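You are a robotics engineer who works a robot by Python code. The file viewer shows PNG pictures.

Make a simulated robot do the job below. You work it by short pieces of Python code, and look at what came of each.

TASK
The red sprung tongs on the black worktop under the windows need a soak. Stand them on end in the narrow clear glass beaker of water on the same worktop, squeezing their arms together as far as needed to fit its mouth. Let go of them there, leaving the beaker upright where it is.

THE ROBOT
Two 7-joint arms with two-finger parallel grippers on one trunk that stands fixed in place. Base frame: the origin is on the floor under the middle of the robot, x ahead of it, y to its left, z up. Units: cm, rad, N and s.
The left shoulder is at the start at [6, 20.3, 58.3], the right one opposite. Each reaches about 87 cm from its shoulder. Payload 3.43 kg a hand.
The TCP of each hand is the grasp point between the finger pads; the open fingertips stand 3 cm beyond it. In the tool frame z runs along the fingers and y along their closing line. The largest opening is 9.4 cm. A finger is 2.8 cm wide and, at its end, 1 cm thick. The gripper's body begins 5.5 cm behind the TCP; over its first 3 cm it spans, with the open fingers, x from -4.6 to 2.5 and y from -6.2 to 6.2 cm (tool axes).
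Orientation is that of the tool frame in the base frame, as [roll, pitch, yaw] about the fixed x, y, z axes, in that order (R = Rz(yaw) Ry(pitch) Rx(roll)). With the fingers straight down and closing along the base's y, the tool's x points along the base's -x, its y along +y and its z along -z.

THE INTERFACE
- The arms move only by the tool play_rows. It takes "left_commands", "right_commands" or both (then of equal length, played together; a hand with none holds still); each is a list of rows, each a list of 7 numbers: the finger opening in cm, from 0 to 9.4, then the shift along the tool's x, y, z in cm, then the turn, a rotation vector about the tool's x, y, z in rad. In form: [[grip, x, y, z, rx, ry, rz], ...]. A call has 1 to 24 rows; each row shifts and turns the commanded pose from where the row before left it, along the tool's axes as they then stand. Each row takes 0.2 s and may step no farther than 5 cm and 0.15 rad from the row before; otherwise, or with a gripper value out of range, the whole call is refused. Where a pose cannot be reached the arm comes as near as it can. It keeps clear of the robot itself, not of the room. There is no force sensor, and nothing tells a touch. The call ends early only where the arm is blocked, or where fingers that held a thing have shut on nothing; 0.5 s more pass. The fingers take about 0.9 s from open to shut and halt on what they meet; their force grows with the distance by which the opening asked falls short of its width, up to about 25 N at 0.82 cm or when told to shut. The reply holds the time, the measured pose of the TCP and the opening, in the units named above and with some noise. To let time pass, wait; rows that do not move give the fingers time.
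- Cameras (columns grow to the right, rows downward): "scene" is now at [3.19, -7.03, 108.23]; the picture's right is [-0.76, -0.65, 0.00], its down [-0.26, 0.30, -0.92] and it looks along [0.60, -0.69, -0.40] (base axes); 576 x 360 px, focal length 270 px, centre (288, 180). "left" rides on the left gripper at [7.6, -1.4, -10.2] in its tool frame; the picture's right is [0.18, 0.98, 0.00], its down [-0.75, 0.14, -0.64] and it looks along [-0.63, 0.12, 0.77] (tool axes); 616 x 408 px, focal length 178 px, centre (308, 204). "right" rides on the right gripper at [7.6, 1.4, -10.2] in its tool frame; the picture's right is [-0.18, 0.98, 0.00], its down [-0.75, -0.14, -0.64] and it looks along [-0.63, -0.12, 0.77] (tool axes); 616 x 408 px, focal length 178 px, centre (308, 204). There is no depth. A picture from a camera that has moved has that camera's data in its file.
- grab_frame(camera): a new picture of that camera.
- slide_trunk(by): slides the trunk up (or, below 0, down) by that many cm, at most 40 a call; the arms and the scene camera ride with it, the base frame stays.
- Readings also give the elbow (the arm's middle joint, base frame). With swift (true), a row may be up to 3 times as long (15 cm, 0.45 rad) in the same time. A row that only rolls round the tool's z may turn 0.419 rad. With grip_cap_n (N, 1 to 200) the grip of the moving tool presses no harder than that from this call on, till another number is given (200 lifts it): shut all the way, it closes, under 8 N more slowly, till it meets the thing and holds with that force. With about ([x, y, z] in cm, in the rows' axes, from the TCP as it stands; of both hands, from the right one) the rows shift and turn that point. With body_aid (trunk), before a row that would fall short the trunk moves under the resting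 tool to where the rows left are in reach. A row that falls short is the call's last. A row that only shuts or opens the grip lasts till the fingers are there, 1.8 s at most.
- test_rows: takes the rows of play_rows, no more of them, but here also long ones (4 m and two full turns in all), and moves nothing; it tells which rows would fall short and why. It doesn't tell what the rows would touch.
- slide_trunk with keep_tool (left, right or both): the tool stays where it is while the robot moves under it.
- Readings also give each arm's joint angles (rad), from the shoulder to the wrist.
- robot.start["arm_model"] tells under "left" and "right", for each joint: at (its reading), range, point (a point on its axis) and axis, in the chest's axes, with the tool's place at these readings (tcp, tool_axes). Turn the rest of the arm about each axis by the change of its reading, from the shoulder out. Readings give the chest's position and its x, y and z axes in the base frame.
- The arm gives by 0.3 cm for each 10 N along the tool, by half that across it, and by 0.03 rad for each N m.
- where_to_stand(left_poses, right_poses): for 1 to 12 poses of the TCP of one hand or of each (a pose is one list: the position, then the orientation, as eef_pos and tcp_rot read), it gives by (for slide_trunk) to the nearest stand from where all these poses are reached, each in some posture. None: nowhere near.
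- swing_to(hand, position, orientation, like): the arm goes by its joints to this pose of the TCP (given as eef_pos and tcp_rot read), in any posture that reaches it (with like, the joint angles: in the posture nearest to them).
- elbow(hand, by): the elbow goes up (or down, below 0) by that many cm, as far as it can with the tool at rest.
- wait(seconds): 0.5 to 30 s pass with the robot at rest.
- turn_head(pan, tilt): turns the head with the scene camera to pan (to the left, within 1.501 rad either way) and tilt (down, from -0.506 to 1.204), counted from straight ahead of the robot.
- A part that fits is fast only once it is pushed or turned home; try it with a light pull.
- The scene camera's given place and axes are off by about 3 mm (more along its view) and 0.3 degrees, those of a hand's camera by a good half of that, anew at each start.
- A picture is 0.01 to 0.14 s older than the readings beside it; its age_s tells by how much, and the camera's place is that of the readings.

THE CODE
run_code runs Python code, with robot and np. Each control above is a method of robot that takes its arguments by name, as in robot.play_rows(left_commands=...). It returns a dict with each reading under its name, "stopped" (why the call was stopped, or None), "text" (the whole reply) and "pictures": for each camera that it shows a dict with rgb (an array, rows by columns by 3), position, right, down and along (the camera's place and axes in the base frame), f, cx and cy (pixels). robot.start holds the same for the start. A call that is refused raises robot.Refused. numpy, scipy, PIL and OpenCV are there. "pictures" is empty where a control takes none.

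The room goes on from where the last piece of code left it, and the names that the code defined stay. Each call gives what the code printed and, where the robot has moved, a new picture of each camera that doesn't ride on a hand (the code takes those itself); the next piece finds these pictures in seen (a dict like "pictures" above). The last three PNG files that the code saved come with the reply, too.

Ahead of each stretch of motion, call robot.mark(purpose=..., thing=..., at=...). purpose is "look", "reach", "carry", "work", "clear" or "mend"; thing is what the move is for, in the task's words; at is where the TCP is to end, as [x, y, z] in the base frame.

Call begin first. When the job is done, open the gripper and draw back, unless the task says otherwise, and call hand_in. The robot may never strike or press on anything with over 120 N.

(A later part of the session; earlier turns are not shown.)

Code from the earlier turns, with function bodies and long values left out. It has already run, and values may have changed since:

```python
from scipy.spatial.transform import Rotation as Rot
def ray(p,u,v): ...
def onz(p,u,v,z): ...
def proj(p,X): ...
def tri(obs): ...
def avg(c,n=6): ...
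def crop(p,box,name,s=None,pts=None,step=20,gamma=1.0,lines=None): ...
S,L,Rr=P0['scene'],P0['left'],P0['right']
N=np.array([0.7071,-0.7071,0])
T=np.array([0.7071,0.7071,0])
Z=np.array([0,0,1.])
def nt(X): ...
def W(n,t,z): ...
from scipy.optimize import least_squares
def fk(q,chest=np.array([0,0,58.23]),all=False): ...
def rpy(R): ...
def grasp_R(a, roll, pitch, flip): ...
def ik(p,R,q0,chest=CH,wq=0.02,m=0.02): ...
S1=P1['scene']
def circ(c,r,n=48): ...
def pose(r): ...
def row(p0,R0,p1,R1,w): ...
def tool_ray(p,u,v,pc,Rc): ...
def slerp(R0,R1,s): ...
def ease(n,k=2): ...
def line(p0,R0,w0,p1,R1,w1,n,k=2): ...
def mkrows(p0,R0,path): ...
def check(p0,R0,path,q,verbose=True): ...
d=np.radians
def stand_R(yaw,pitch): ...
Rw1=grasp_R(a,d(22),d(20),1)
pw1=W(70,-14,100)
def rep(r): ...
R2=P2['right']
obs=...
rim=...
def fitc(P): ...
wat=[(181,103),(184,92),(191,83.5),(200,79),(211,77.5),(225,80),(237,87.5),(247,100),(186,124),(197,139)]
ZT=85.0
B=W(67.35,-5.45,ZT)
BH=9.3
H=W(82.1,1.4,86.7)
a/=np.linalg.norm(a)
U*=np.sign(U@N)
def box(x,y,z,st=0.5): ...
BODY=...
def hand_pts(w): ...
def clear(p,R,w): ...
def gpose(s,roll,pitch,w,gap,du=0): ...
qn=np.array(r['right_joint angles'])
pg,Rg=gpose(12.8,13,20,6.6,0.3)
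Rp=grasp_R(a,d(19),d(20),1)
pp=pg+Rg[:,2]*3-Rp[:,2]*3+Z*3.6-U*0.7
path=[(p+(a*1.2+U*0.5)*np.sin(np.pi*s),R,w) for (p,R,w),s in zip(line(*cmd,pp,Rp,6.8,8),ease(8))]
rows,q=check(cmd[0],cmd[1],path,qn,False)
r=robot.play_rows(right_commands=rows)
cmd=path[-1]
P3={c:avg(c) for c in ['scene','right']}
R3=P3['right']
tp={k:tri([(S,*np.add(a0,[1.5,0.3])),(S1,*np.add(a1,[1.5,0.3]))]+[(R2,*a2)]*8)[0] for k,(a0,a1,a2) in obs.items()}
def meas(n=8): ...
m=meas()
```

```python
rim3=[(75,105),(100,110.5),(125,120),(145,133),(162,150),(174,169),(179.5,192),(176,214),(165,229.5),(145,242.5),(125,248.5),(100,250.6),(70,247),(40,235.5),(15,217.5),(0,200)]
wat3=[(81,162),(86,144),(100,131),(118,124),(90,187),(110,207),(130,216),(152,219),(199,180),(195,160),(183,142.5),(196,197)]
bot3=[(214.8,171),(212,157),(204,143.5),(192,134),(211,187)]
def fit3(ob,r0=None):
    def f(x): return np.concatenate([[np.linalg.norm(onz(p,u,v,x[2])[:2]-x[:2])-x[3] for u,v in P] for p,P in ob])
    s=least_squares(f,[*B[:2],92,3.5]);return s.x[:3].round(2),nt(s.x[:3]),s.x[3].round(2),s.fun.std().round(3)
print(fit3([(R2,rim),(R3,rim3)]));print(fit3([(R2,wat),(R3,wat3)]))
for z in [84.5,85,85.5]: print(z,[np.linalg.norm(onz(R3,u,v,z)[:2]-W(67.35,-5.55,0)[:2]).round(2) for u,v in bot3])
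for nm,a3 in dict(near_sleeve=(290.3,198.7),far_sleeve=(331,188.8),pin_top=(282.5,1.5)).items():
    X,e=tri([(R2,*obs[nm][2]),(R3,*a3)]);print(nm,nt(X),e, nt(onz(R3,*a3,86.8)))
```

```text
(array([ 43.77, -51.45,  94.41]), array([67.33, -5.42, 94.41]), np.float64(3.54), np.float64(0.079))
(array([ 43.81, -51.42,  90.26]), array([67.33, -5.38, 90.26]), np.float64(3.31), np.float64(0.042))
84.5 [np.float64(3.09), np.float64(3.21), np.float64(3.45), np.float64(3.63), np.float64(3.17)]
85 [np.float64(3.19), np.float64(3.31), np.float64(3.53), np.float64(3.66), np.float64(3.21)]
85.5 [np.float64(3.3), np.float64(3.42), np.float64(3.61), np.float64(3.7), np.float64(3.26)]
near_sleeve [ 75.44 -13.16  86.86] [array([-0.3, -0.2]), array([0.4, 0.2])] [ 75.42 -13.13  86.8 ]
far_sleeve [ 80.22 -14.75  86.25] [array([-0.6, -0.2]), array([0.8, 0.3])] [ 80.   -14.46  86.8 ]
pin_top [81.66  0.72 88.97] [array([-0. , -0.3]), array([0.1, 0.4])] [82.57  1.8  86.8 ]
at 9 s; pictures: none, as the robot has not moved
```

```python
B=W(67.33,-5.42,ZT);BH=9.4
pg,Rg=gpose(12.8,13,20,6.4,0.3,du=0.1)
path=line(*cmd,pg,Rg,6.4,5)
rows,q=check(cmd[0],cmd[1],path,r['right_joint angles'],False)
r=robot.play_rows(right_commands=rows);rep(r);cmd=path[-1];print(nt(cmd[0]),rpy(cmd[1]))
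print(clear(*pose(r),r['right_width']))
P4={c:avg(c) for c in ['scene','right']};R4=P4['right']
print(R4['position'],cmd[0]+cmd[1]@[7.6,1.4,-10.2])
crop(R4,(180,0,460,260),'a.png',step=20,gamma=0.7,pts=proj(R4,np.array(list(tp.values()))))
crop(P4['scene'],(240,140,340,225),'b.png',step=10,gamma=0.8)
```

```text
max step 1.23 0.035
every row is in reach
stopped None t 10.8 tcp [ 46.53 -63.27  89.77] [ 77.64 -11.84  89.77] rot [2.898, -0.341, 0.591] w 6.3 q [0.901, 0.522, 0.742, 0.408, -0.539, 1.73, 1.943] elbow [ 44.43 -16.11  91.56] chest [0.16, -0.09, 69.44]
[ 77.76 -11.74  89.46] [ 2.90067946 -0.33975297  0.58741796]
[2.98 0.61 2.46 7.7 ]
[ 49.09 -60.14 101.99] [ 49.21257483 -60.31926538 101.64504396]
at 11 s; pictures: scene, a.png, b.png
```

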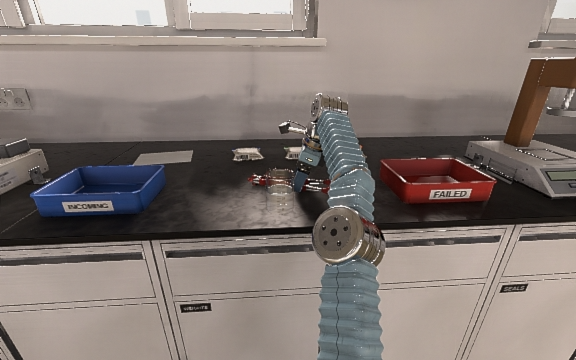

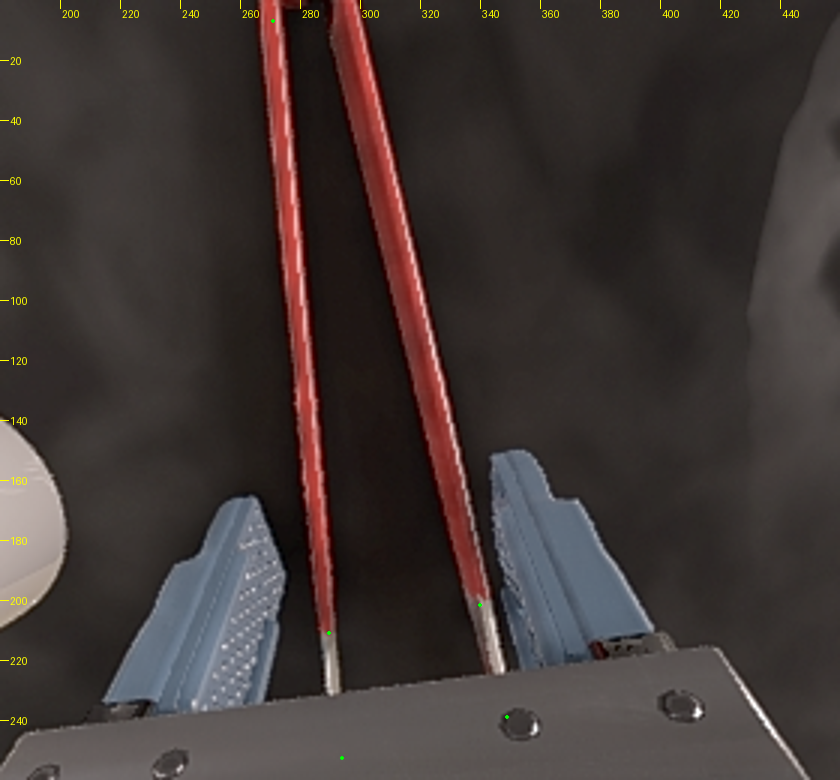

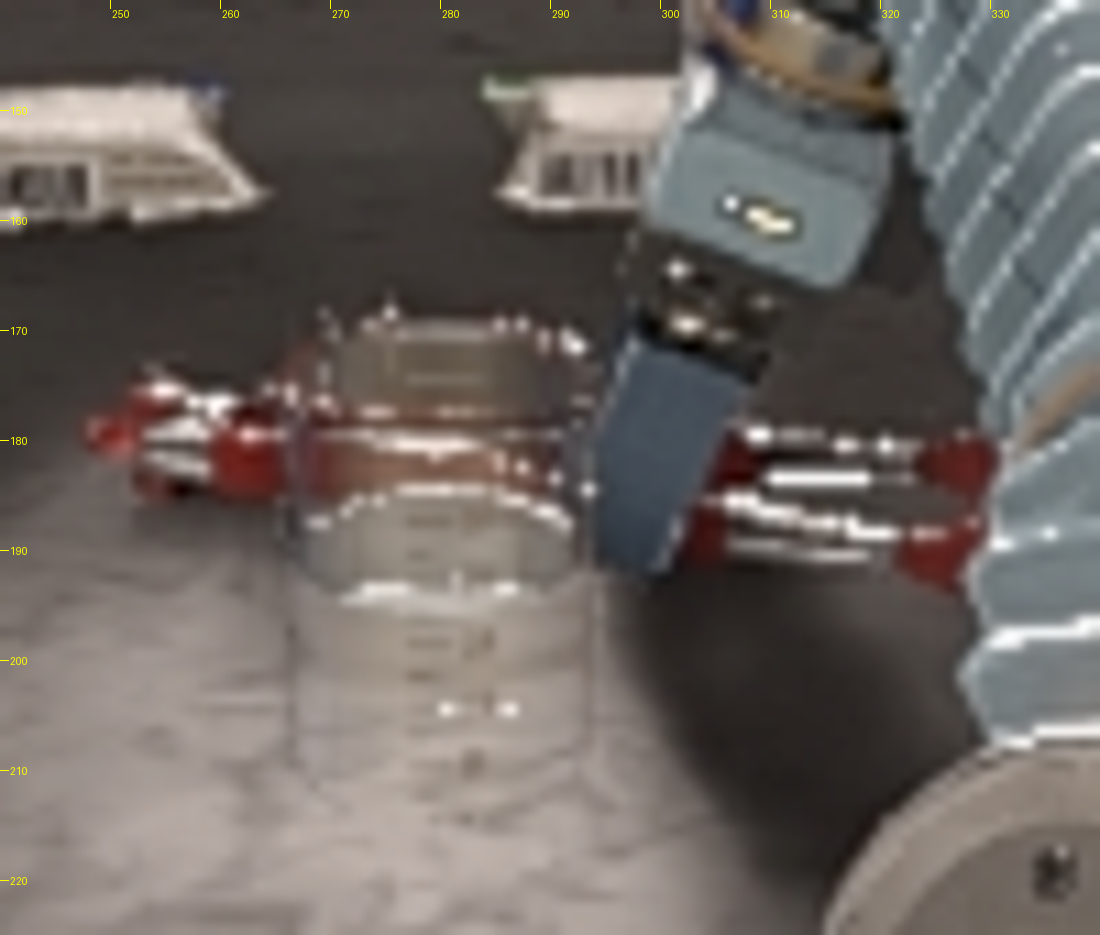

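```python
p0,R0,_=cmd
path=[(p0-Z*dz,R0,w) for dz,w in [(0.3,6.0),(0.52,5.7),(0.58,5.1),(0.66,4.4),(0.74,3.7),(0.8,3.0)]]
robot.mark(purpose="work",thing="red sprung tongs",at=list(map(float,path[-1][0])))
r=robot.play_rows(right_commands=mkrows(p0,R0,path));rep(r);cmd=path[-1];print(nt(cmd[0]),rpy(cmd[1]))
print(clear(*pose(r),r['right_width']))
P5={c:avg(c) for c in ['scene','right']};R5=P5['right']
crop(R5,(180,0,460,260),'a.png',step=20,gamma=0.7)
crop(P5['scene'],(240,140,340,225),'b.png',step=10,gamma=0.8)
```

```text
stopped None t 13.3 tcp [ 46.64 -63.24  88.86] [ 77.7  -11.74  88.86] rot [2.904, -0.336, 0.589] w 2.93 q [0.949, 0.499, 0.752, 0.492, -0.508, 1.686, 1.955] elbow [ 43.95 -16.94  91.75] chest [0.15, -0.08, 69.44]
[ 77.76 -11.74  88.66] [ 2.90067946 -0.33975297  0.58741796]
[4.37 0.1  2.42 6.85]
at 13 s; pictures: scene, a.png, b.png
```

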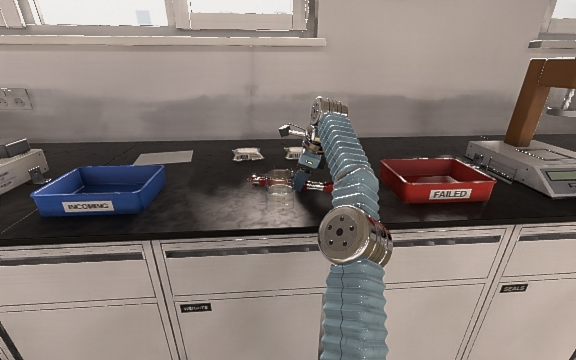

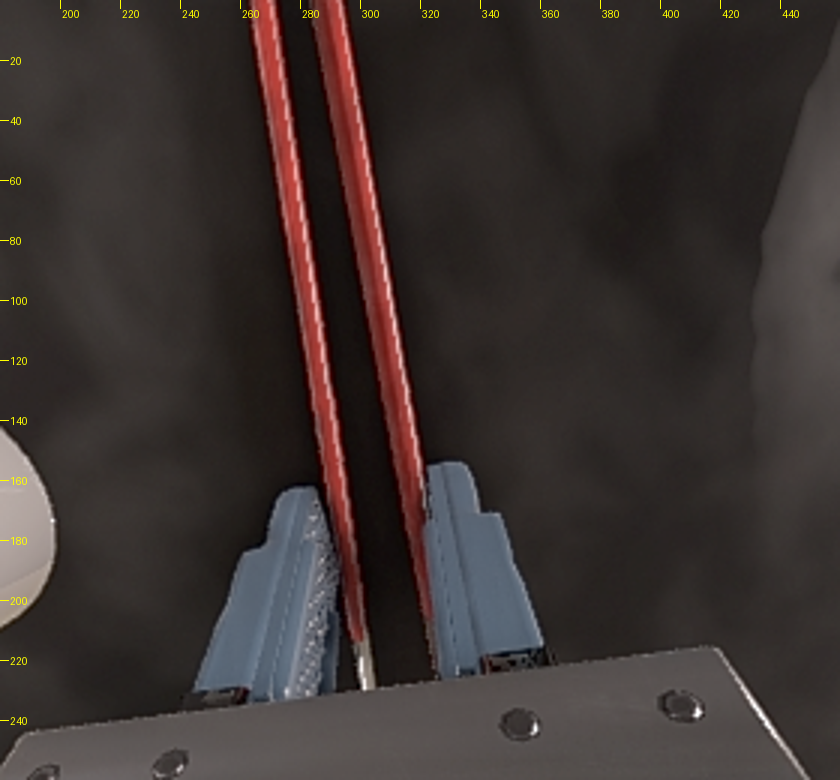

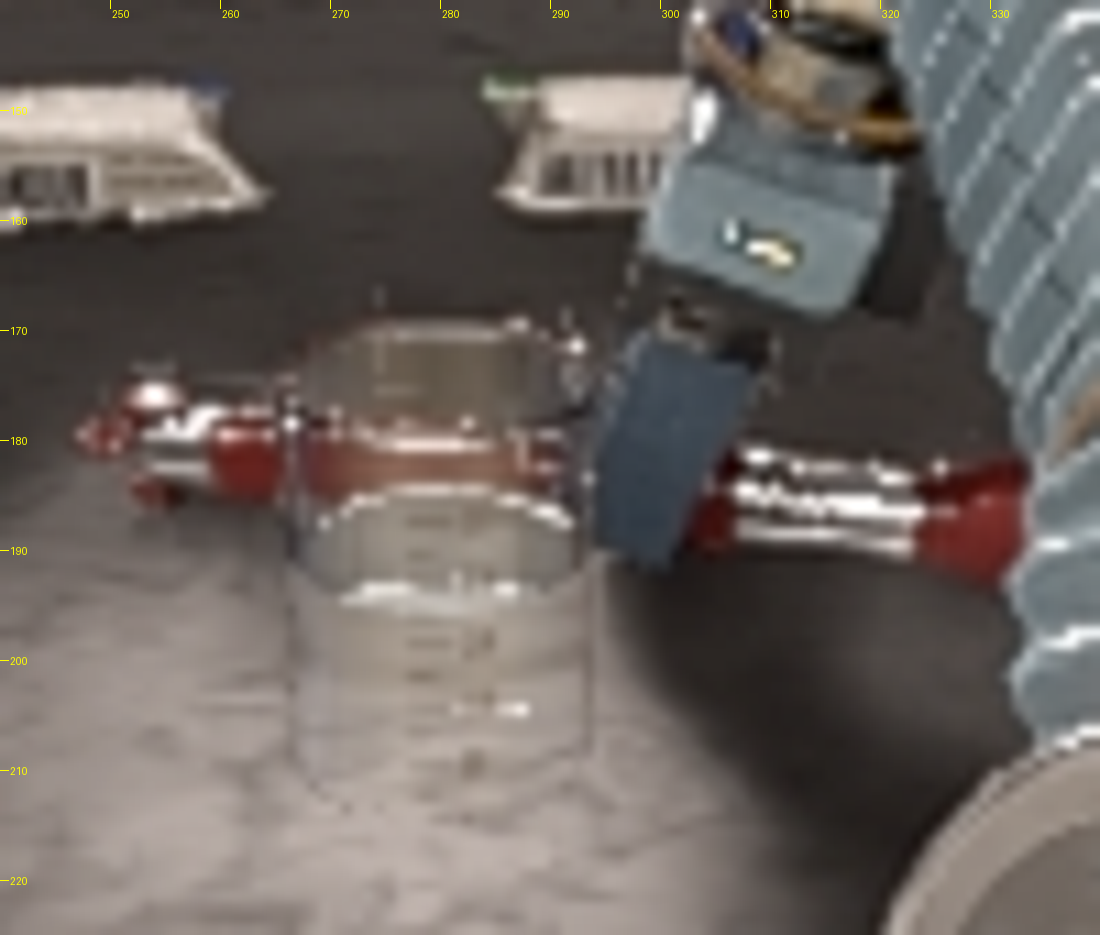

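```python
p0,R0,_=cmd
path=[(p0,R0,w) for w in [2.2,1.5,0.0]]
r=robot.play_rows(right_commands=mkrows(p0,R0,path));rep(r);cmd=path[-1]
P6={c:avg(c) for c in ['scene','right']};R6=P6['right']
crop(R6,(180,0,460,260),'a.png',step=20,gamma=0.7)
crop(P6['scene'],(240,140,340,225),'b.png',step=10,gamma=0.8)
```

```text
stopped stopped in row 1 (right hand): the held thing left the tool; the commanded pose is now the measured one t 13.8 tcp [ 46.65 -63.26  88.83] [ 77.72 -11.74  88.83] rot [2.898, -0.339, 0.593] w 2.04 q [0.965, 0.487, 0.757, 0.52, -0.499, 1.665, 1.958] elbow [ 43.43 -17.38  92.26] chest [0.16, -0.1, 69.43]
at 14 s; pictures: scene, a.png, b.png
```

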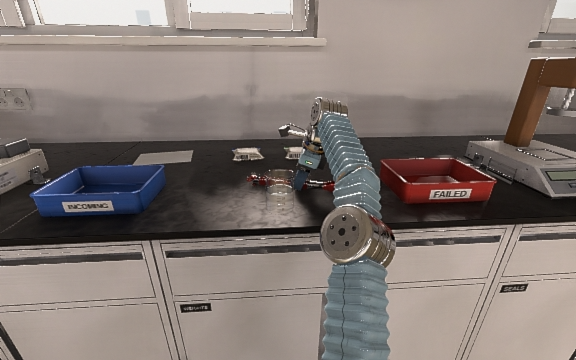

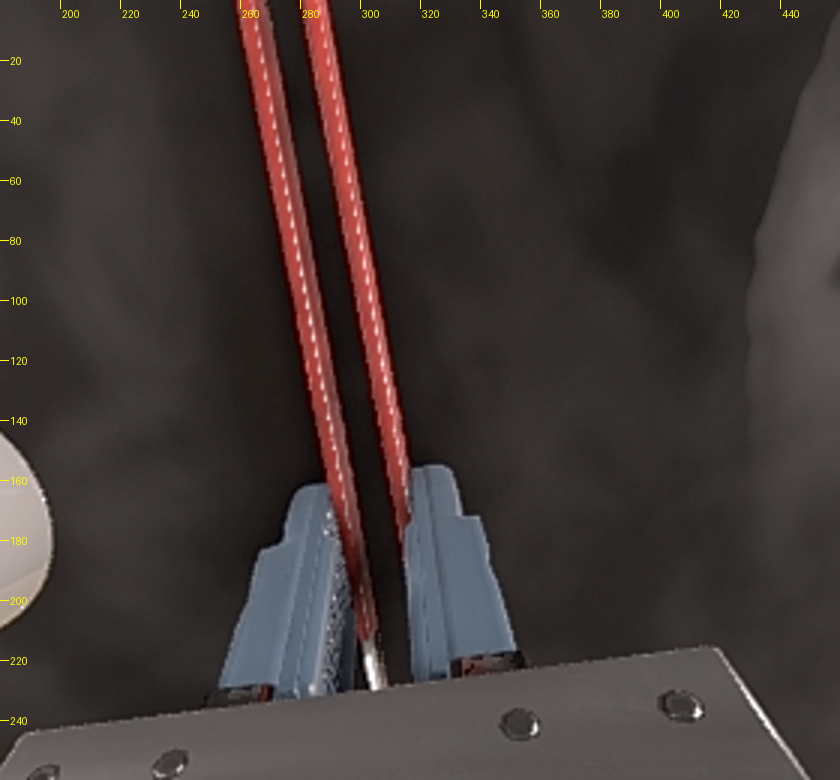

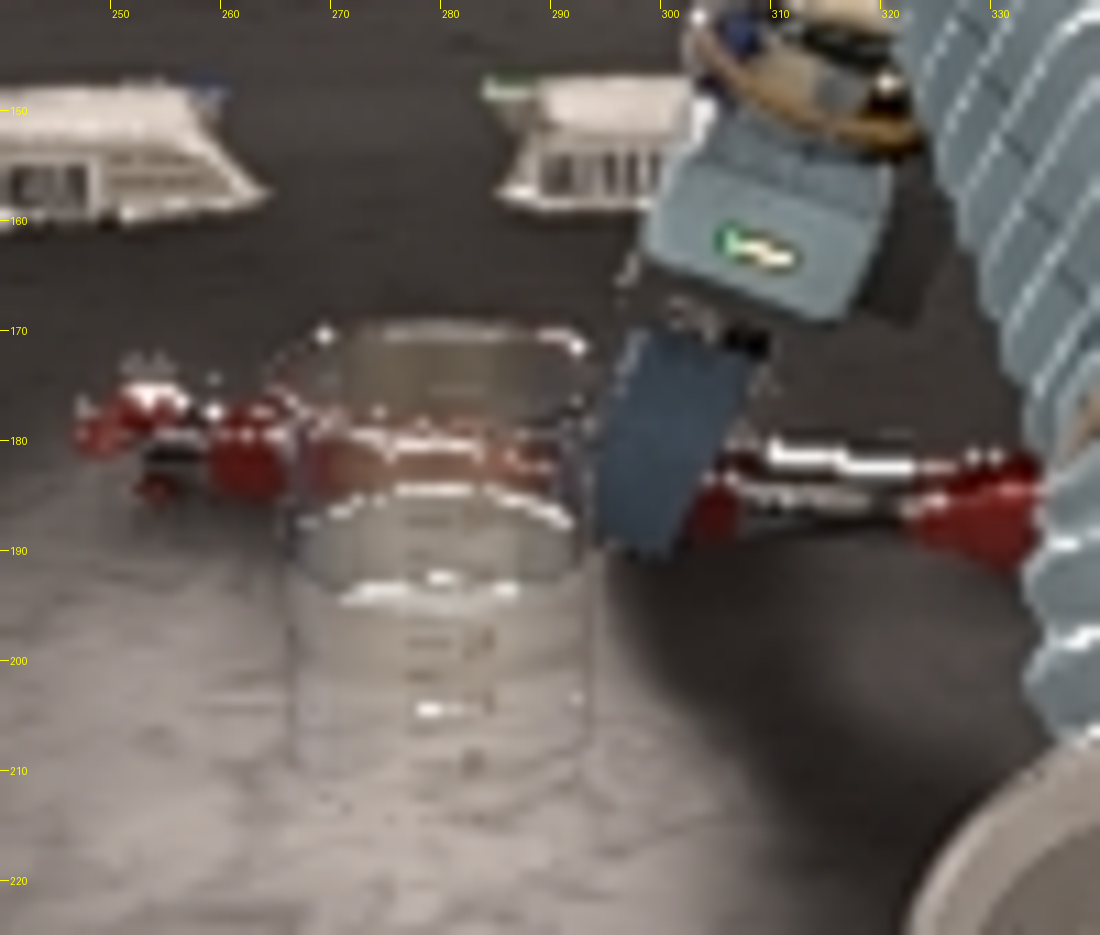

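```python
r=robot.play_rows(right_commands=[[0,0,0,0,0,0,0]]);rep(r);cmd=(*pose(r),0)
P7={c:avg(c) for c in ['scene','right']};R7=P7['right']
crop(R7,(180,0,460,260),'a.png',step=20,gamma=0.7)
crop(P7['scene'],(240,140,340,225),'b.png',step=10,gamma=0.8)
```

```text
stopped None t 14.8 tcp [ 46.63 -63.25  88.96] [ 77.7  -11.75  88.96] rot [2.894, -0.337, 0.594] w 1.08 q [0.976, 0.478, 0.759, 0.541, -0.494, 1.651, 1.962] elbow [ 43.13 -17.54  92.48] chest [0.16, -0.1, 69.44]
at 15 s; pictures: scene, a.png, b.png
```

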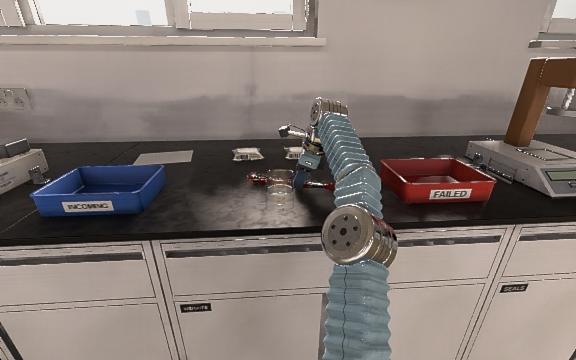

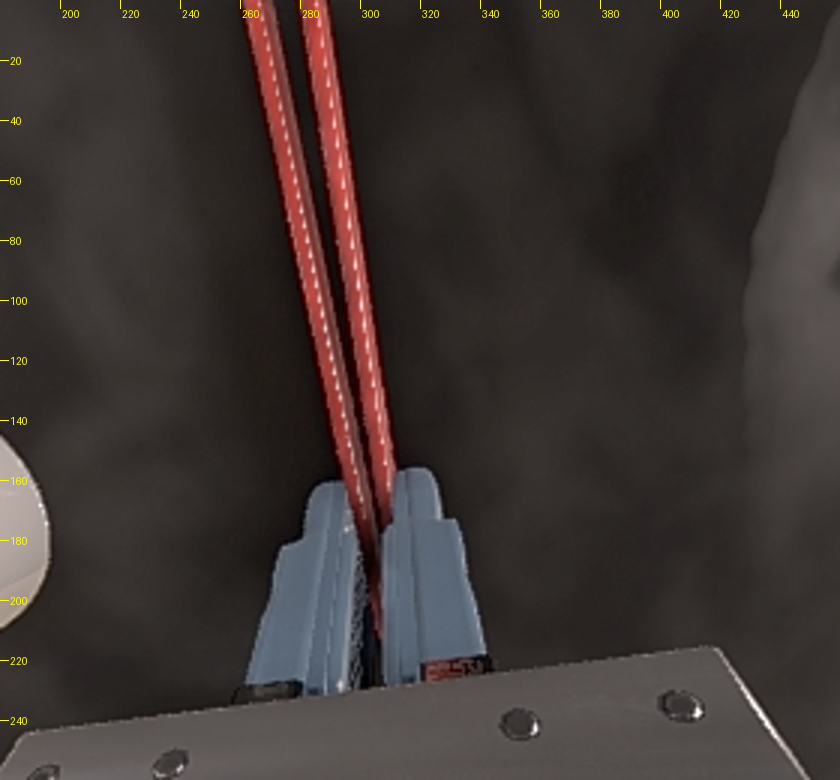

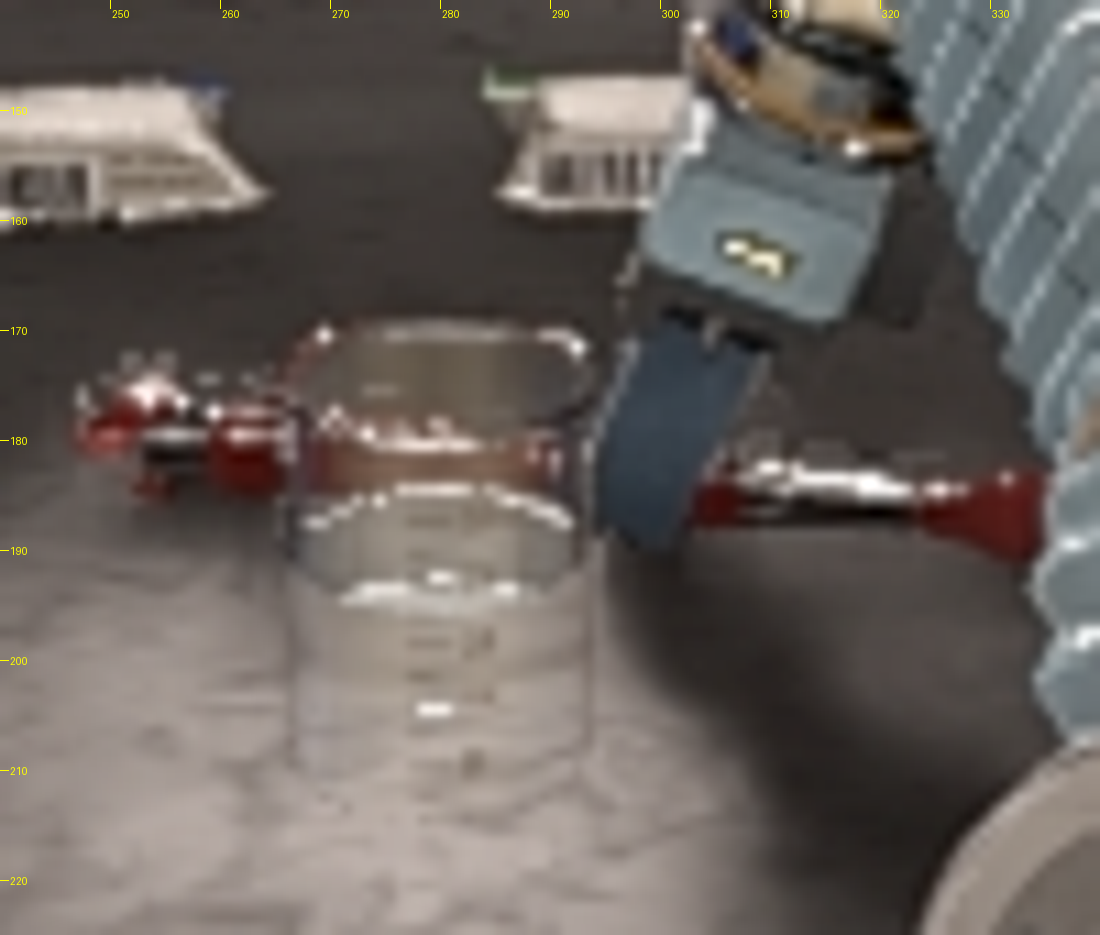

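```python
p0,R0,_=cmd
Ht=R0.T@(H-p0);Tt=R0.T@(H+a*25.9-p0);Ht[1]=Tt[1]=0
Gt=Ht+(Tt-Ht)*Ht[0]/(Ht[0]-Tt[0]);at=(Tt-Ht)/np.linalg.norm(Tt-Ht);print(Ht,Tt,Gt,np.degrees(np.arctan2(-at[2],-at[0])))
def tong_pts():
    nrm=np.cross(at,[0,1,0]);P=[]
    for s in np.arange(-2.5,26,0.5):
        hw=1.7 if (s>21 and s<25.3) or abs(s)<1 else 1.0
        for k in (-1,0,1):
            for y in (-.8,.8): P.append(Ht+at*s+nrm*hw*k+np.array([0,y,0]))
    return np.array(P)
def tclear(p,R):
    X=tong_pts()@R.T+p
    dr=np.maximum(np.linalg.norm(X[:,:2]-B[:2],axis=1)-3.65,0);dz=np.maximum(X[:,2]-ZT-BH,0)
    return np.hypot(dr,dz).min().round(2),(X[:,2].min()-ZT).round(2)
Rf=stand_R(d(35),d(19))
G0=p0+R0@Gt;pf=B+Z*(BH+2.5)-Rf@Tt;G1=pf+Rf@Gt
def bez(P,s): return (1-s)**3*P[0]+3*(1-s)**2*s*P[1]+3*(1-s)*s*s*P[2]+s**3*P[3]
CP=[G0,G0+Z*12-T*2-N*1.5,G1+W(4,-7,0.5),G1]
path=[]
for s in ease(20):
    R=slerp(R0,Rf,s);path.append((bez(CP,s)-R@Gt,R,0))
rows,q=check(p0,R0,path,r['right_joint angles'])
for p,R,w in path: print(clear(p,R,1.1),tclear(p,R))
pe=pf-Z*(BH+2.5-0.5);print(clear(pe,Rf,1.1),clear(pe,Rf,6.5))
```

```text
[12.22871756  0.          6.92155832] [-12.11925515   0.          -1.90856446] [0.         0.         2.48664792] 19.933863766218046
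max step 1.96 0.089
[ 77.57 -11.91  89.6 ] [ 0.97  0.49  0.77  0.52 -0.48  1.65  1.96] 0.0 elbow [ 43. -18.  92.]
[ 77.3  -12.21  90.86] [ 1.02  0.46  0.79  0.54 -0.43  1.62  1.98] 0.0 elbow [ 43. -18.  93.]
[ 76.84 -12.61  92.73] [ 1.1   0.42  0.83  0.57 -0.34  1.57  1.99] 0.0 elbow [ 42. -19.  94.]
[ 76.32 -12.94  94.55] [ 1.19  0.38  0.88  0.62 -0.24  1.51  2.  ] 0.0 elbow [ 40. -20.  94.]
[ 75.75 -13.19  96.32] [ 1.3   0.33  0.92  0.68 -0.13  1.45  2.01] 0.0 elbow [ 39. -21.  95.]
[ 75.13 -13.37  98.02] [ 1.41  0.28  0.96  0.74 -0.    1.38  2.  ] 0.0 elbow [ 37. -22.  96.]
[ 74.47 -13.46  99.63] [1.54 0.22 0.99 0.81 0.15 1.31 1.97] 0.0 elbow [ 35. -22.  97.]
[ 73.77 -13.46 101.16] [1.67 0.16 1.01 0.88 0.34 1.25 1.92] 0.0 elbow [ 33. -22.  98.]
[ 73.05 -13.37 102.58] [1.79 0.08 0.98 0.96 0.57 1.21 1.84] 0.0 elbow [ 32. -20. 100.]
[ 72.3  -13.19 103.9 ] [ 1.86 -0.01  0.9   1.04  0.81  1.2   1.76] 0.0 elbow [ 30. -19. 101.]
[ 71.54 -12.91 105.09] [ 1.87 -0.09  0.8   1.13  1.03  1.19  1.68] 0.0 elbow [ 29. -17. 102.]
[ 70.76 -12.52 106.15] [ 1.86 -0.15  0.71  1.21  1.2   1.19  1.62] 0.0 elbow [ 28. -15. 102.]
[ 69.99 -12.03 107.07] [ 1.84 -0.21  0.64  1.3   1.35  1.18  1.56] 0.0 elbow [ 27. -14. 103.]
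[ 69.21 -11.43 107.83] [ 1.81 -0.27  0.58  1.39  1.49  1.17  1.51] 0.0 elbow [ 25. -12. 103.]
[ 68.45 -10.71 108.43] [ 1.78 -0.32  0.55  1.48  1.62  1.15  1.46] 0.0 elbow [ 24. -11. 104.]
[ 67.69  -9.88 108.85] [ 1.75 -0.37  0.52  1.57  1.74  1.13  1.4 ] 0.0 elbow [ 23. -10. 104.]
[ 66.96  -8.93 109.1 ] [ 1.72 -0.41  0.51  1.66  1.87  1.11  1.34] 0.0 elbow [ 22.  -9. 104.]
[ 66.25  -7.85 109.14] [ 1.69 -0.45  0.52  1.75  2.01  1.09  1.27] 0.0 elbow [ 21.  -8. 104.]
[ 65.8   -7.06 109.06] [ 1.68 -0.48  0.53  1.81  2.1   1.08  1.21] 0.0 elbow [ 20.  -7. 104.]
[ 65.57  -6.65 108.98] [ 1.67 -0.49  0.54  1.84  2.15  1.08  1.18] 0.0 elbow [ 20.  -7. 104.]
every row is in reach
[5.21 1.02 2.46 7.36] (np.float64(7.54), np.float64(0.18))
[5.3  2.27 2.74 8.31] (np.float64(7.43), np.float64(0.83))
[5.56 4.14 3.88 9.68] (np.float64(7.2), np.float64(1.81))
[ 5.54  6.    5.28 11.01] (np.float64(6.9), np.float64(2.78))
[ 5.51  7.82  6.56 12.27] (np.float64(6.76), np.float64(3.73))
[ 5.85  9.6   7.64 13.47] (np.float64(6.93), np.float64(4.68))
[ 6.26 11.33  8.48 14.59] (np.float64(7.07), np.float64(5.6))
[ 6.62 13.    9.09 15.53] (np.float64(7.31), np.float64(6.5))
[ 7.17 14.59  9.64 16.2 ] (np.float64(7.5), np.float64(7.38))
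[ 7.93 16.09 10.14 16.78] (np.float64(7.52), np.float64(8.21))
[ 8.81 17.5  10.57 17.27] (np.float64(7.08), np.float64(9.0))
[ 9.75 18.79 10.94 17.65] (np.float64(6.42), np.float64(9.72))
[10.69 19.95 11.22 17.92] (np.float64(5.57), np.float64(10.33))
[11.51 20.9  11.42 18.08] (np.float64(4.42), np.float64(10.87))
[12.25 21.34 11.07 18.1 ] (np.float64(3.3), np.float64(11.34))
[12.46 21.27 10.65 17.75] (np.float64(2.58), np.float64(11.73))
[12.4  21.04 10.19 16.91] (np.float64(2.62), np.float64(12.02))
[12.17 20.65  9.6  15.48] (np.float64(2.81), np.float64(12.21))
[11.83 20.3   9.06 14.49] (np.float64(2.87), np.float64(12.27))
[11.6  20.09  8.75 13.98] (np.float64(2.88), np.float64(12.28))
[1.03 8.69 2.75 3.47] [1.51 8.69 2.75 3.47]
at 15 s; pictures: scene
```

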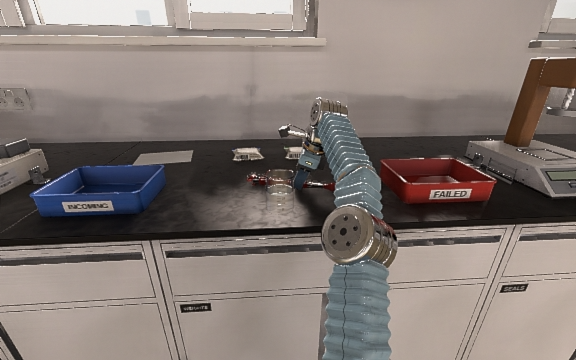

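```python
robot.mark(purpose="carry",thing="red sprung tongs",at=list(map(float,pe)))
r=robot.play_rows(right_commands=rows);rep(r);cmd=path[-1];print(nt(cmd[0]),rpy(cmd[1]))
P8={c:avg(c) for c in ['scene','right','left']};R8=P8['right'];S8=P8['scene']
pm,Rm=pose(r)
ax=np.array([Ht+at*s for s in np.linspace(0,25.9,10)])@Rm.T+pm
BI=np.array([1.5,0.4])
crop(R8,(0,0,616,408),'a.png',step=50,gamma=0.8,pts=np.vstack([proj(R8,ax),proj(R8,circ(B+Z*BH,3.55))]))
crop(S8,(220,30,360,225),'b.png',step=10,gamma=0.8,pts=np.vstack([proj(S8,ax),proj(S8,circ(B+Z*BH,3.55,20))])-BI)
print(proj(P8['left'],ax[-1]))
```

```text
stopped stopped in row 8 (right hand): the held thing left the tool; the commanded pose is now the measured one t 16.8 tcp [ 42.74 -61.77 100.84] [ 73.9  -13.46 100.84] rot [2.689, -0.894, 0.577] w 0.03 q [1.62, 0.171, 0.981, 0.846, 0.293, 1.286, 1.937] elbow [ 33.83 -21.53  98.28] chest [0.13, -0.07, 69.44]
[ 65.57  -6.65 108.98] [-2.22044605e-16 -1.23918377e+00  2.96705973e+00]
[-14876.77411499  -3679.33082763]
at 17 s; pictures: scene, a.png, b.png
```

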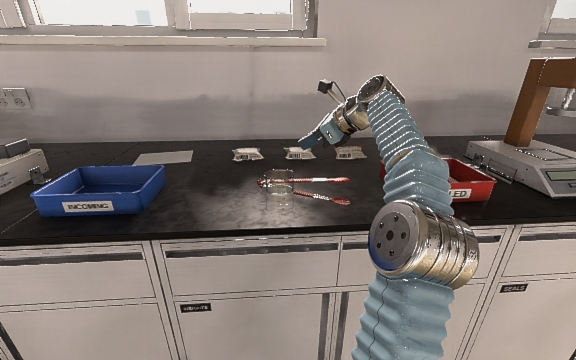

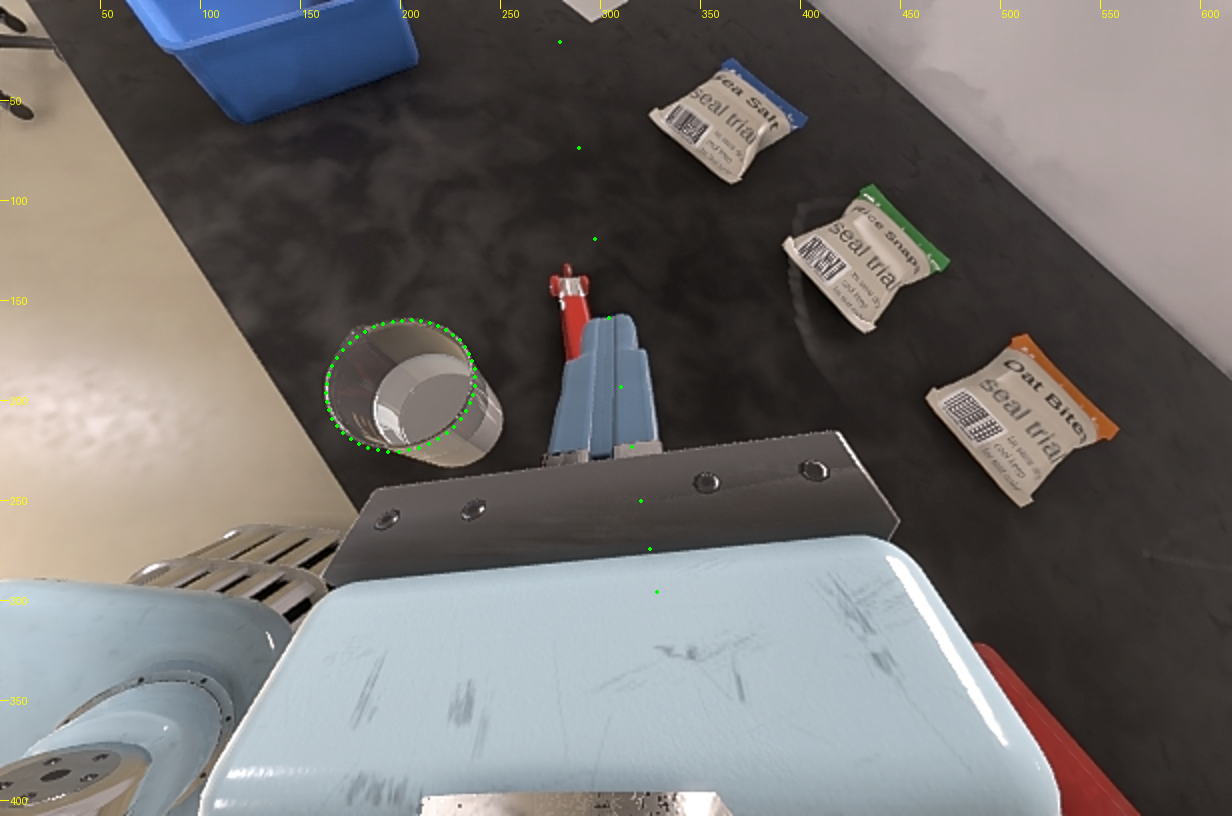

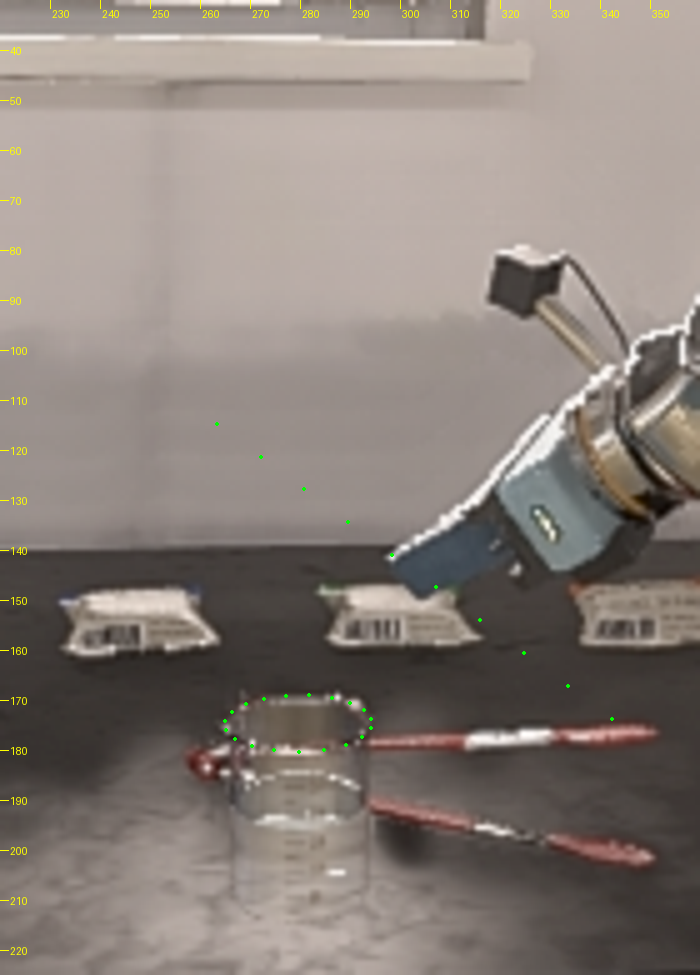

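```python
cmd=(*pose(r),0)
crop(R8,(255,120,325,190),'a.png',step=10,gamma=0.8)
crop(S8,(250,160,365,220),'b.png',step=10,gamma=0.8)
for nm,(u,v,z) in dict(red_fl_top=(402.5,180,91.5),red_bl_top=(380.5,160,91.5),red_fl_bot=(404,203,85),red_bl_bot=(380,180,85)).items(): print(nm,nt(onz(S8,u+1.5,v,z)))
crop(P7['scene'],(360,140,510,220),'c.png',step=10,gamma=0.8)
```

```text
red_fl_top [ 68.59 -37.13  91.5 ]
red_bl_top [ 84.03 -37.5   91.5 ]
red_fl_bot [ 68.08 -38.46  85.  ]
red_bl_bot [ 83.37 -38.01  85.  ]
at 17 s; pictures: a.png, b.png, c.png
```

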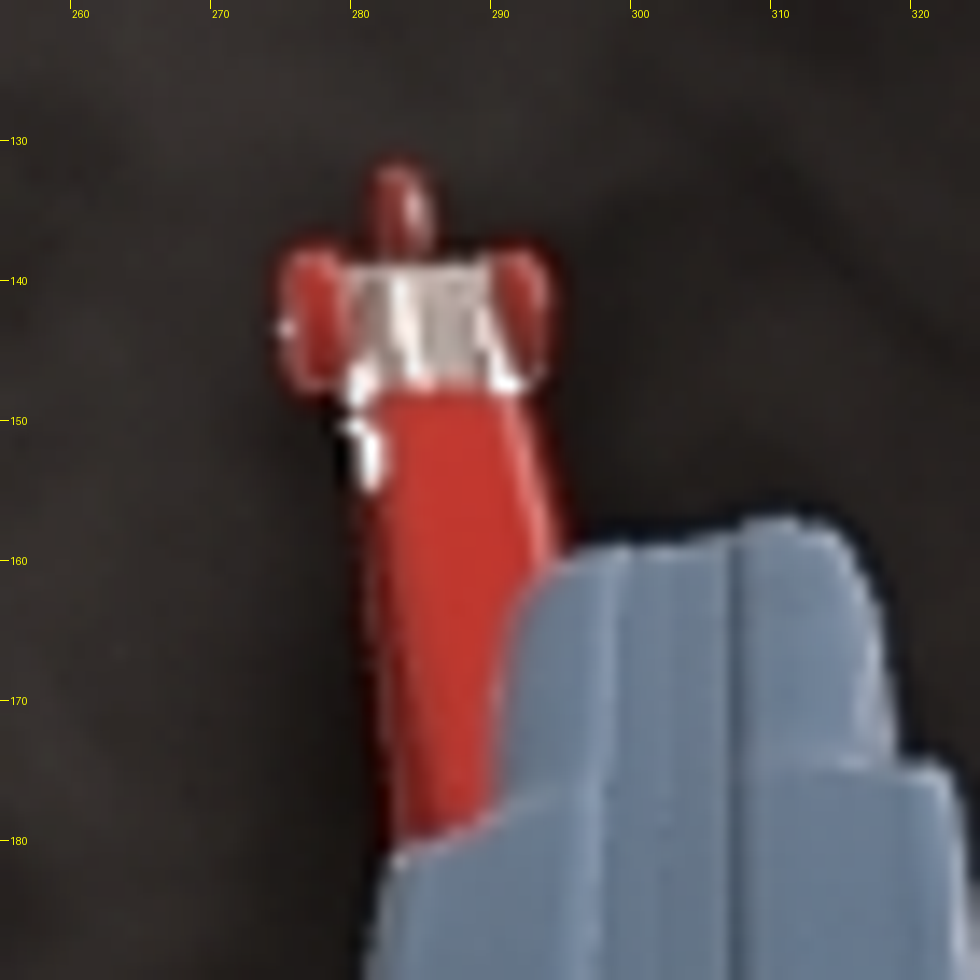

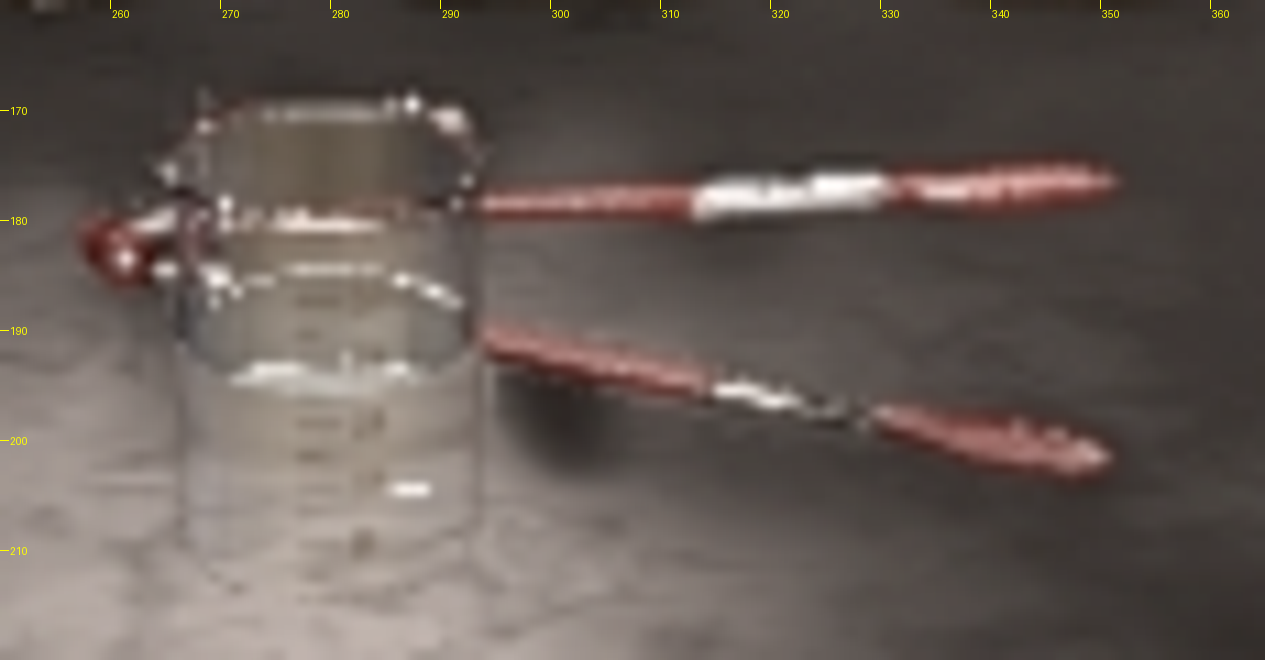

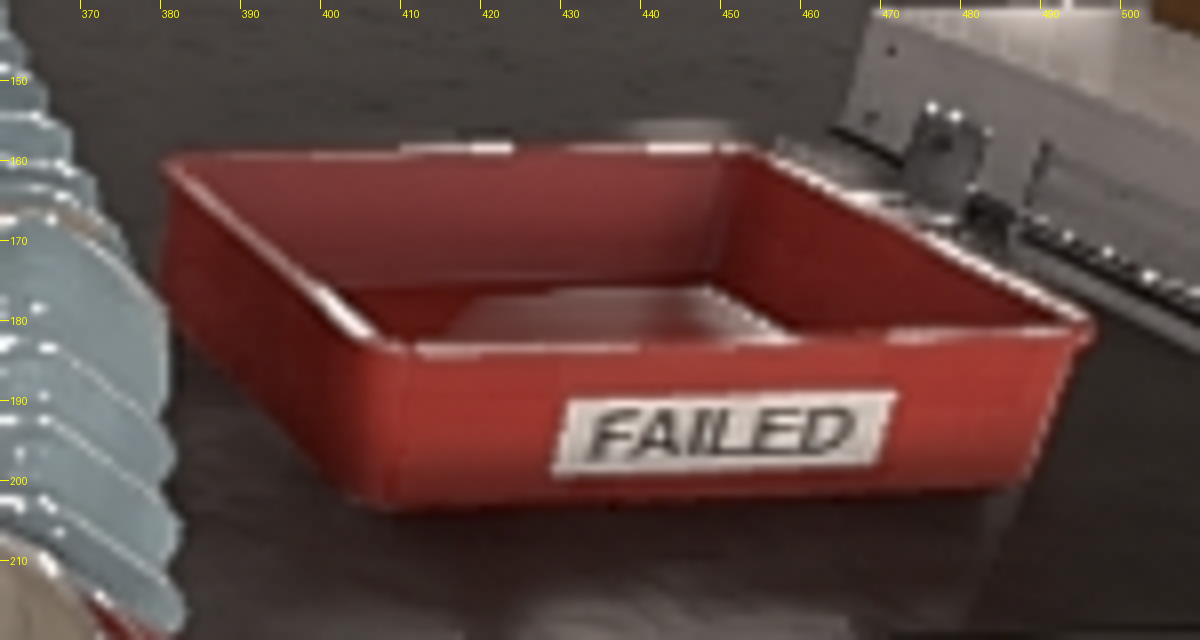

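```python
Xn,e=tri([(S8,261.5+1.5,183.4+.4)]+[(R8,277.3,143)]*4);print('near knob',nt(Xn),e[:2])
for z in [85.8,86,86.2]: print(z,nt(onz(R8,277.3,143,z)),nt(onz(R8,292,142.6,z)),nt(onz(R8,283.5,131.5,z)),nt(onz(R8,274.7,143,z)),nt(onz(R8,294.5,142.6,z)))
H2=onz(R8,284.7,142.8,86.0)
for z in [85.3,85.5,85.7]:
    X=onz(S8,351.2+1.5,201.4+.4,z);print(z,nt(X),np.linalg.norm(X-H2).round(2))
TL=onz(S8,351.2+1.5,201.4+.4,85.45)
for z in [91,91.5,92,92.5]:
    X=onz(S8,351.8+1.5,176.4+.4,z);print(z,nt(X),np.linalg.norm(X-H2).round(2),np.linalg.norm(X-TL).round(2))
print(nt(onz(R8,283.3,179,88.2)),nt(onz(R8,281.7,160,87.4)),nt(onz(R8,295.3,160,87.4)))
```

```text
near knob [79.94 -0.6  86.44] [array([0., 0.]), array([-0., -0.])]
85.8 [80.17 -0.24 85.8 ] [82.3  -1.58 85.8 ] [82.42  1.03 85.8 ] [7.981e+01 1.000e-02 8.580e+01] [82.66 -1.82 85.8 ]
86 [80.1  -0.35 86.  ] [82.21 -1.68 86.  ] [82.33  0.9  86.  ] [79.73 -0.11 86.  ] [82.57 -1.92 86.  ]
86.2 [80.02 -0.46 86.2 ] [82.13 -1.79 86.2 ] [82.24  0.78 86.2 ] [79.66 -0.22 86.2 ] [82.48 -2.02 86.2 ]
85.3 [ 69.19 -24.46  85.3 ] 26.32
85.5 [ 68.83 -24.33  85.5 ] 26.37
85.7 [ 68.47 -24.2   85.7 ] 26.43
91 [ 72.74 -25.11  91.  ] 26.01 6.78
91.5 [ 71.58 -24.71  91.5 ] 26.14 6.62
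92 [ 70.43 -24.32  92.  ] 26.34 6.72
92.5 [ 69.28 -23.93  92.5 ] 26.61 7.07
[76.43 -7.   88.2 ] [78.35 -3.99 87.4 ] [80.1  -5.21 87.4 ]
at 17 s; pictures: none, as the robot has not moved
```

```python
H2=W(81.1,-1.05,86.1);a2=W(-0.452,-0.892,0);a2/=np.linalg.norm(a2);U2=np.cross(Z,a2);U2*=np.sign(U2@N)
LA=H2+a2*13.3;LA[2]=85.4   # lower arm at the pinch
Rq=grasp_R(a2,d(14),d(20),1)
pq=LA+Z*6.6-U2*0.1-Rq[:,2]*3
path=line(*cmd,pq,Rq,4.6,8)
rows,q=check(cmd[0],cmd[1],path,r['right_joint angles'])
for p,R,w in path: print(clear(p,R,w))
for roll in [6,8,10,12]:
    R=grasp_R(a2,d(roll),d(20),1);o=Z*np.cos(d(roll))-U2*np.sin(d(roll));p=LA+o*4.15-R[:,2]*1.0
    qq,e=ik(p,R,q);print(roll,nt(p),qq.round(2),round(e,2),clear(p,R,4.6))
```

```text
max step 1.02 0.096
[ 73.9  -13.46 100.5 ] [1.58 0.18 0.97 0.84 0.23 1.29 1.96] 0.0 elbow [ 34. -22.  98.]
[ 73.9  -13.46  99.82] [1.51 0.2  0.95 0.81 0.13 1.33 2.  ] 0.0 elbow [ 35. -21.  98.]
[ 73.91 -13.46  98.81] [ 1.4   0.23  0.91  0.76 -0.01  1.4   2.05] 0.0 elbow [ 36. -21.  97.]
[ 73.91 -13.47  97.79] [ 1.29  0.26  0.87  0.71 -0.15  1.47  2.09] 0.0 elbow [ 37. -20.  97.]
[ 73.92 -13.47  96.77] [ 1.18  0.29  0.83  0.66 -0.28  1.55  2.12] 0.0 elbow [ 38. -20.  96.]
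[ 73.92 -13.47  95.75] [ 1.08  0.33  0.79  0.6  -0.4   1.63  2.14] 0.0 elbow [ 39. -19.  96.]
[ 73.92 -13.47  95.07] [ 1.01  0.35  0.76  0.56 -0.48  1.68  2.14] 0.0 elbow [ 40. -18.  95.]
[ 73.93 -13.48  94.74] [ 0.97  0.37  0.74  0.55 -0.52  1.71  2.14] 0.0 elbow [ 41. -18.  95.]
every row is in reach
[ 6.76 12.36  8.89 15.34]
[ 6.21 11.52  8.65 15.04]
[ 5.36 10.29  8.17 14.58]
[ 4.43  9.1   7.55 14.11]
[ 3.55  7.94  6.79 13.63]
[ 3.    6.82  5.94 13.12]
[ 2.74  6.09  5.31 12.77]
[ 2.61  5.74  4.99 12.59]
6 [ 74.46 -12.98  90.46] [ 1.01  0.42  0.76  0.58 -0.45  1.73  2.18] 0.0 [2.52 1.84 2.07 9.1 ]
8 [ 74.3  -12.9   90.44] [ 1.07  0.37  0.76  0.68 -0.42  1.66  2.18] 0.0 [2.27 1.72 1.7  8.89]
10 [ 74.14 -12.82  90.41] [ 1.11  0.33  0.76  0.77 -0.39  1.59  2.17] 0.0 [2.02 1.59 1.35 8.67]
12 [ 73.99 -12.74  90.38] [ 1.14  0.28  0.75  0.84 -0.37  1.52  2.17] 0.0 [1.78 1.47 0.99 8.43]
at 18 s; pictures: scene
```

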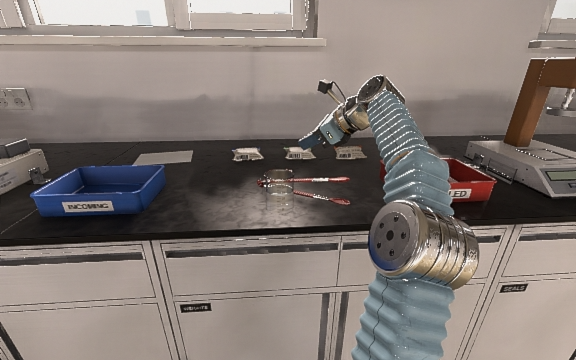

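```python
LA=H2+a2*13.7;LA[2]=85.4
Rq=grasp_R(a2,d(13),d(20),1)
pq=LA+Z*6.4+U2*0.2-Rq[:,2]*3
path=line(*cmd,pq,Rq,4.8,8)
rows,q=check(cmd[0],cmd[1],path,r['right_joint angles'],False)
robot.mark(purpose="mend",thing="red sprung tongs",at=list(map(float,pq)))
r=robot.play_rows(right_commands=rows);rep(r);cmd=path[-1];print(nt(cmd[0]),rpy(cmd[1]))
P9={c:avg(c) for c in ['scene','right']};R9=P9['right'];S9=P9['scene']
crop(R9,(220,0,400,240),'a.png',step=10,gamma=0.7)
crop(S9,(250,140,365,220),'b.png',step=10,gamma=0.8)
```

```text
max step 1.05 0.097
every row is in reach
stopped None t 20.1 tcp [ 42.4  -62.38  94.6 ] [ 74.09 -14.13  94.6 ] rot [2.899, -0.339, 0.4] w 4.88 q [0.944, 0.391, 0.717, 0.469, -0.515, 1.756, 2.117] elbow [ 41.35 -17.3   94.35] chest [0.15, -0.09, 69.44]
[ 74.05 -13.99  94.55] [ 2.90067946 -0.33975297  0.39807715]
at 20 s; pictures: scene, a.png, b.png
```

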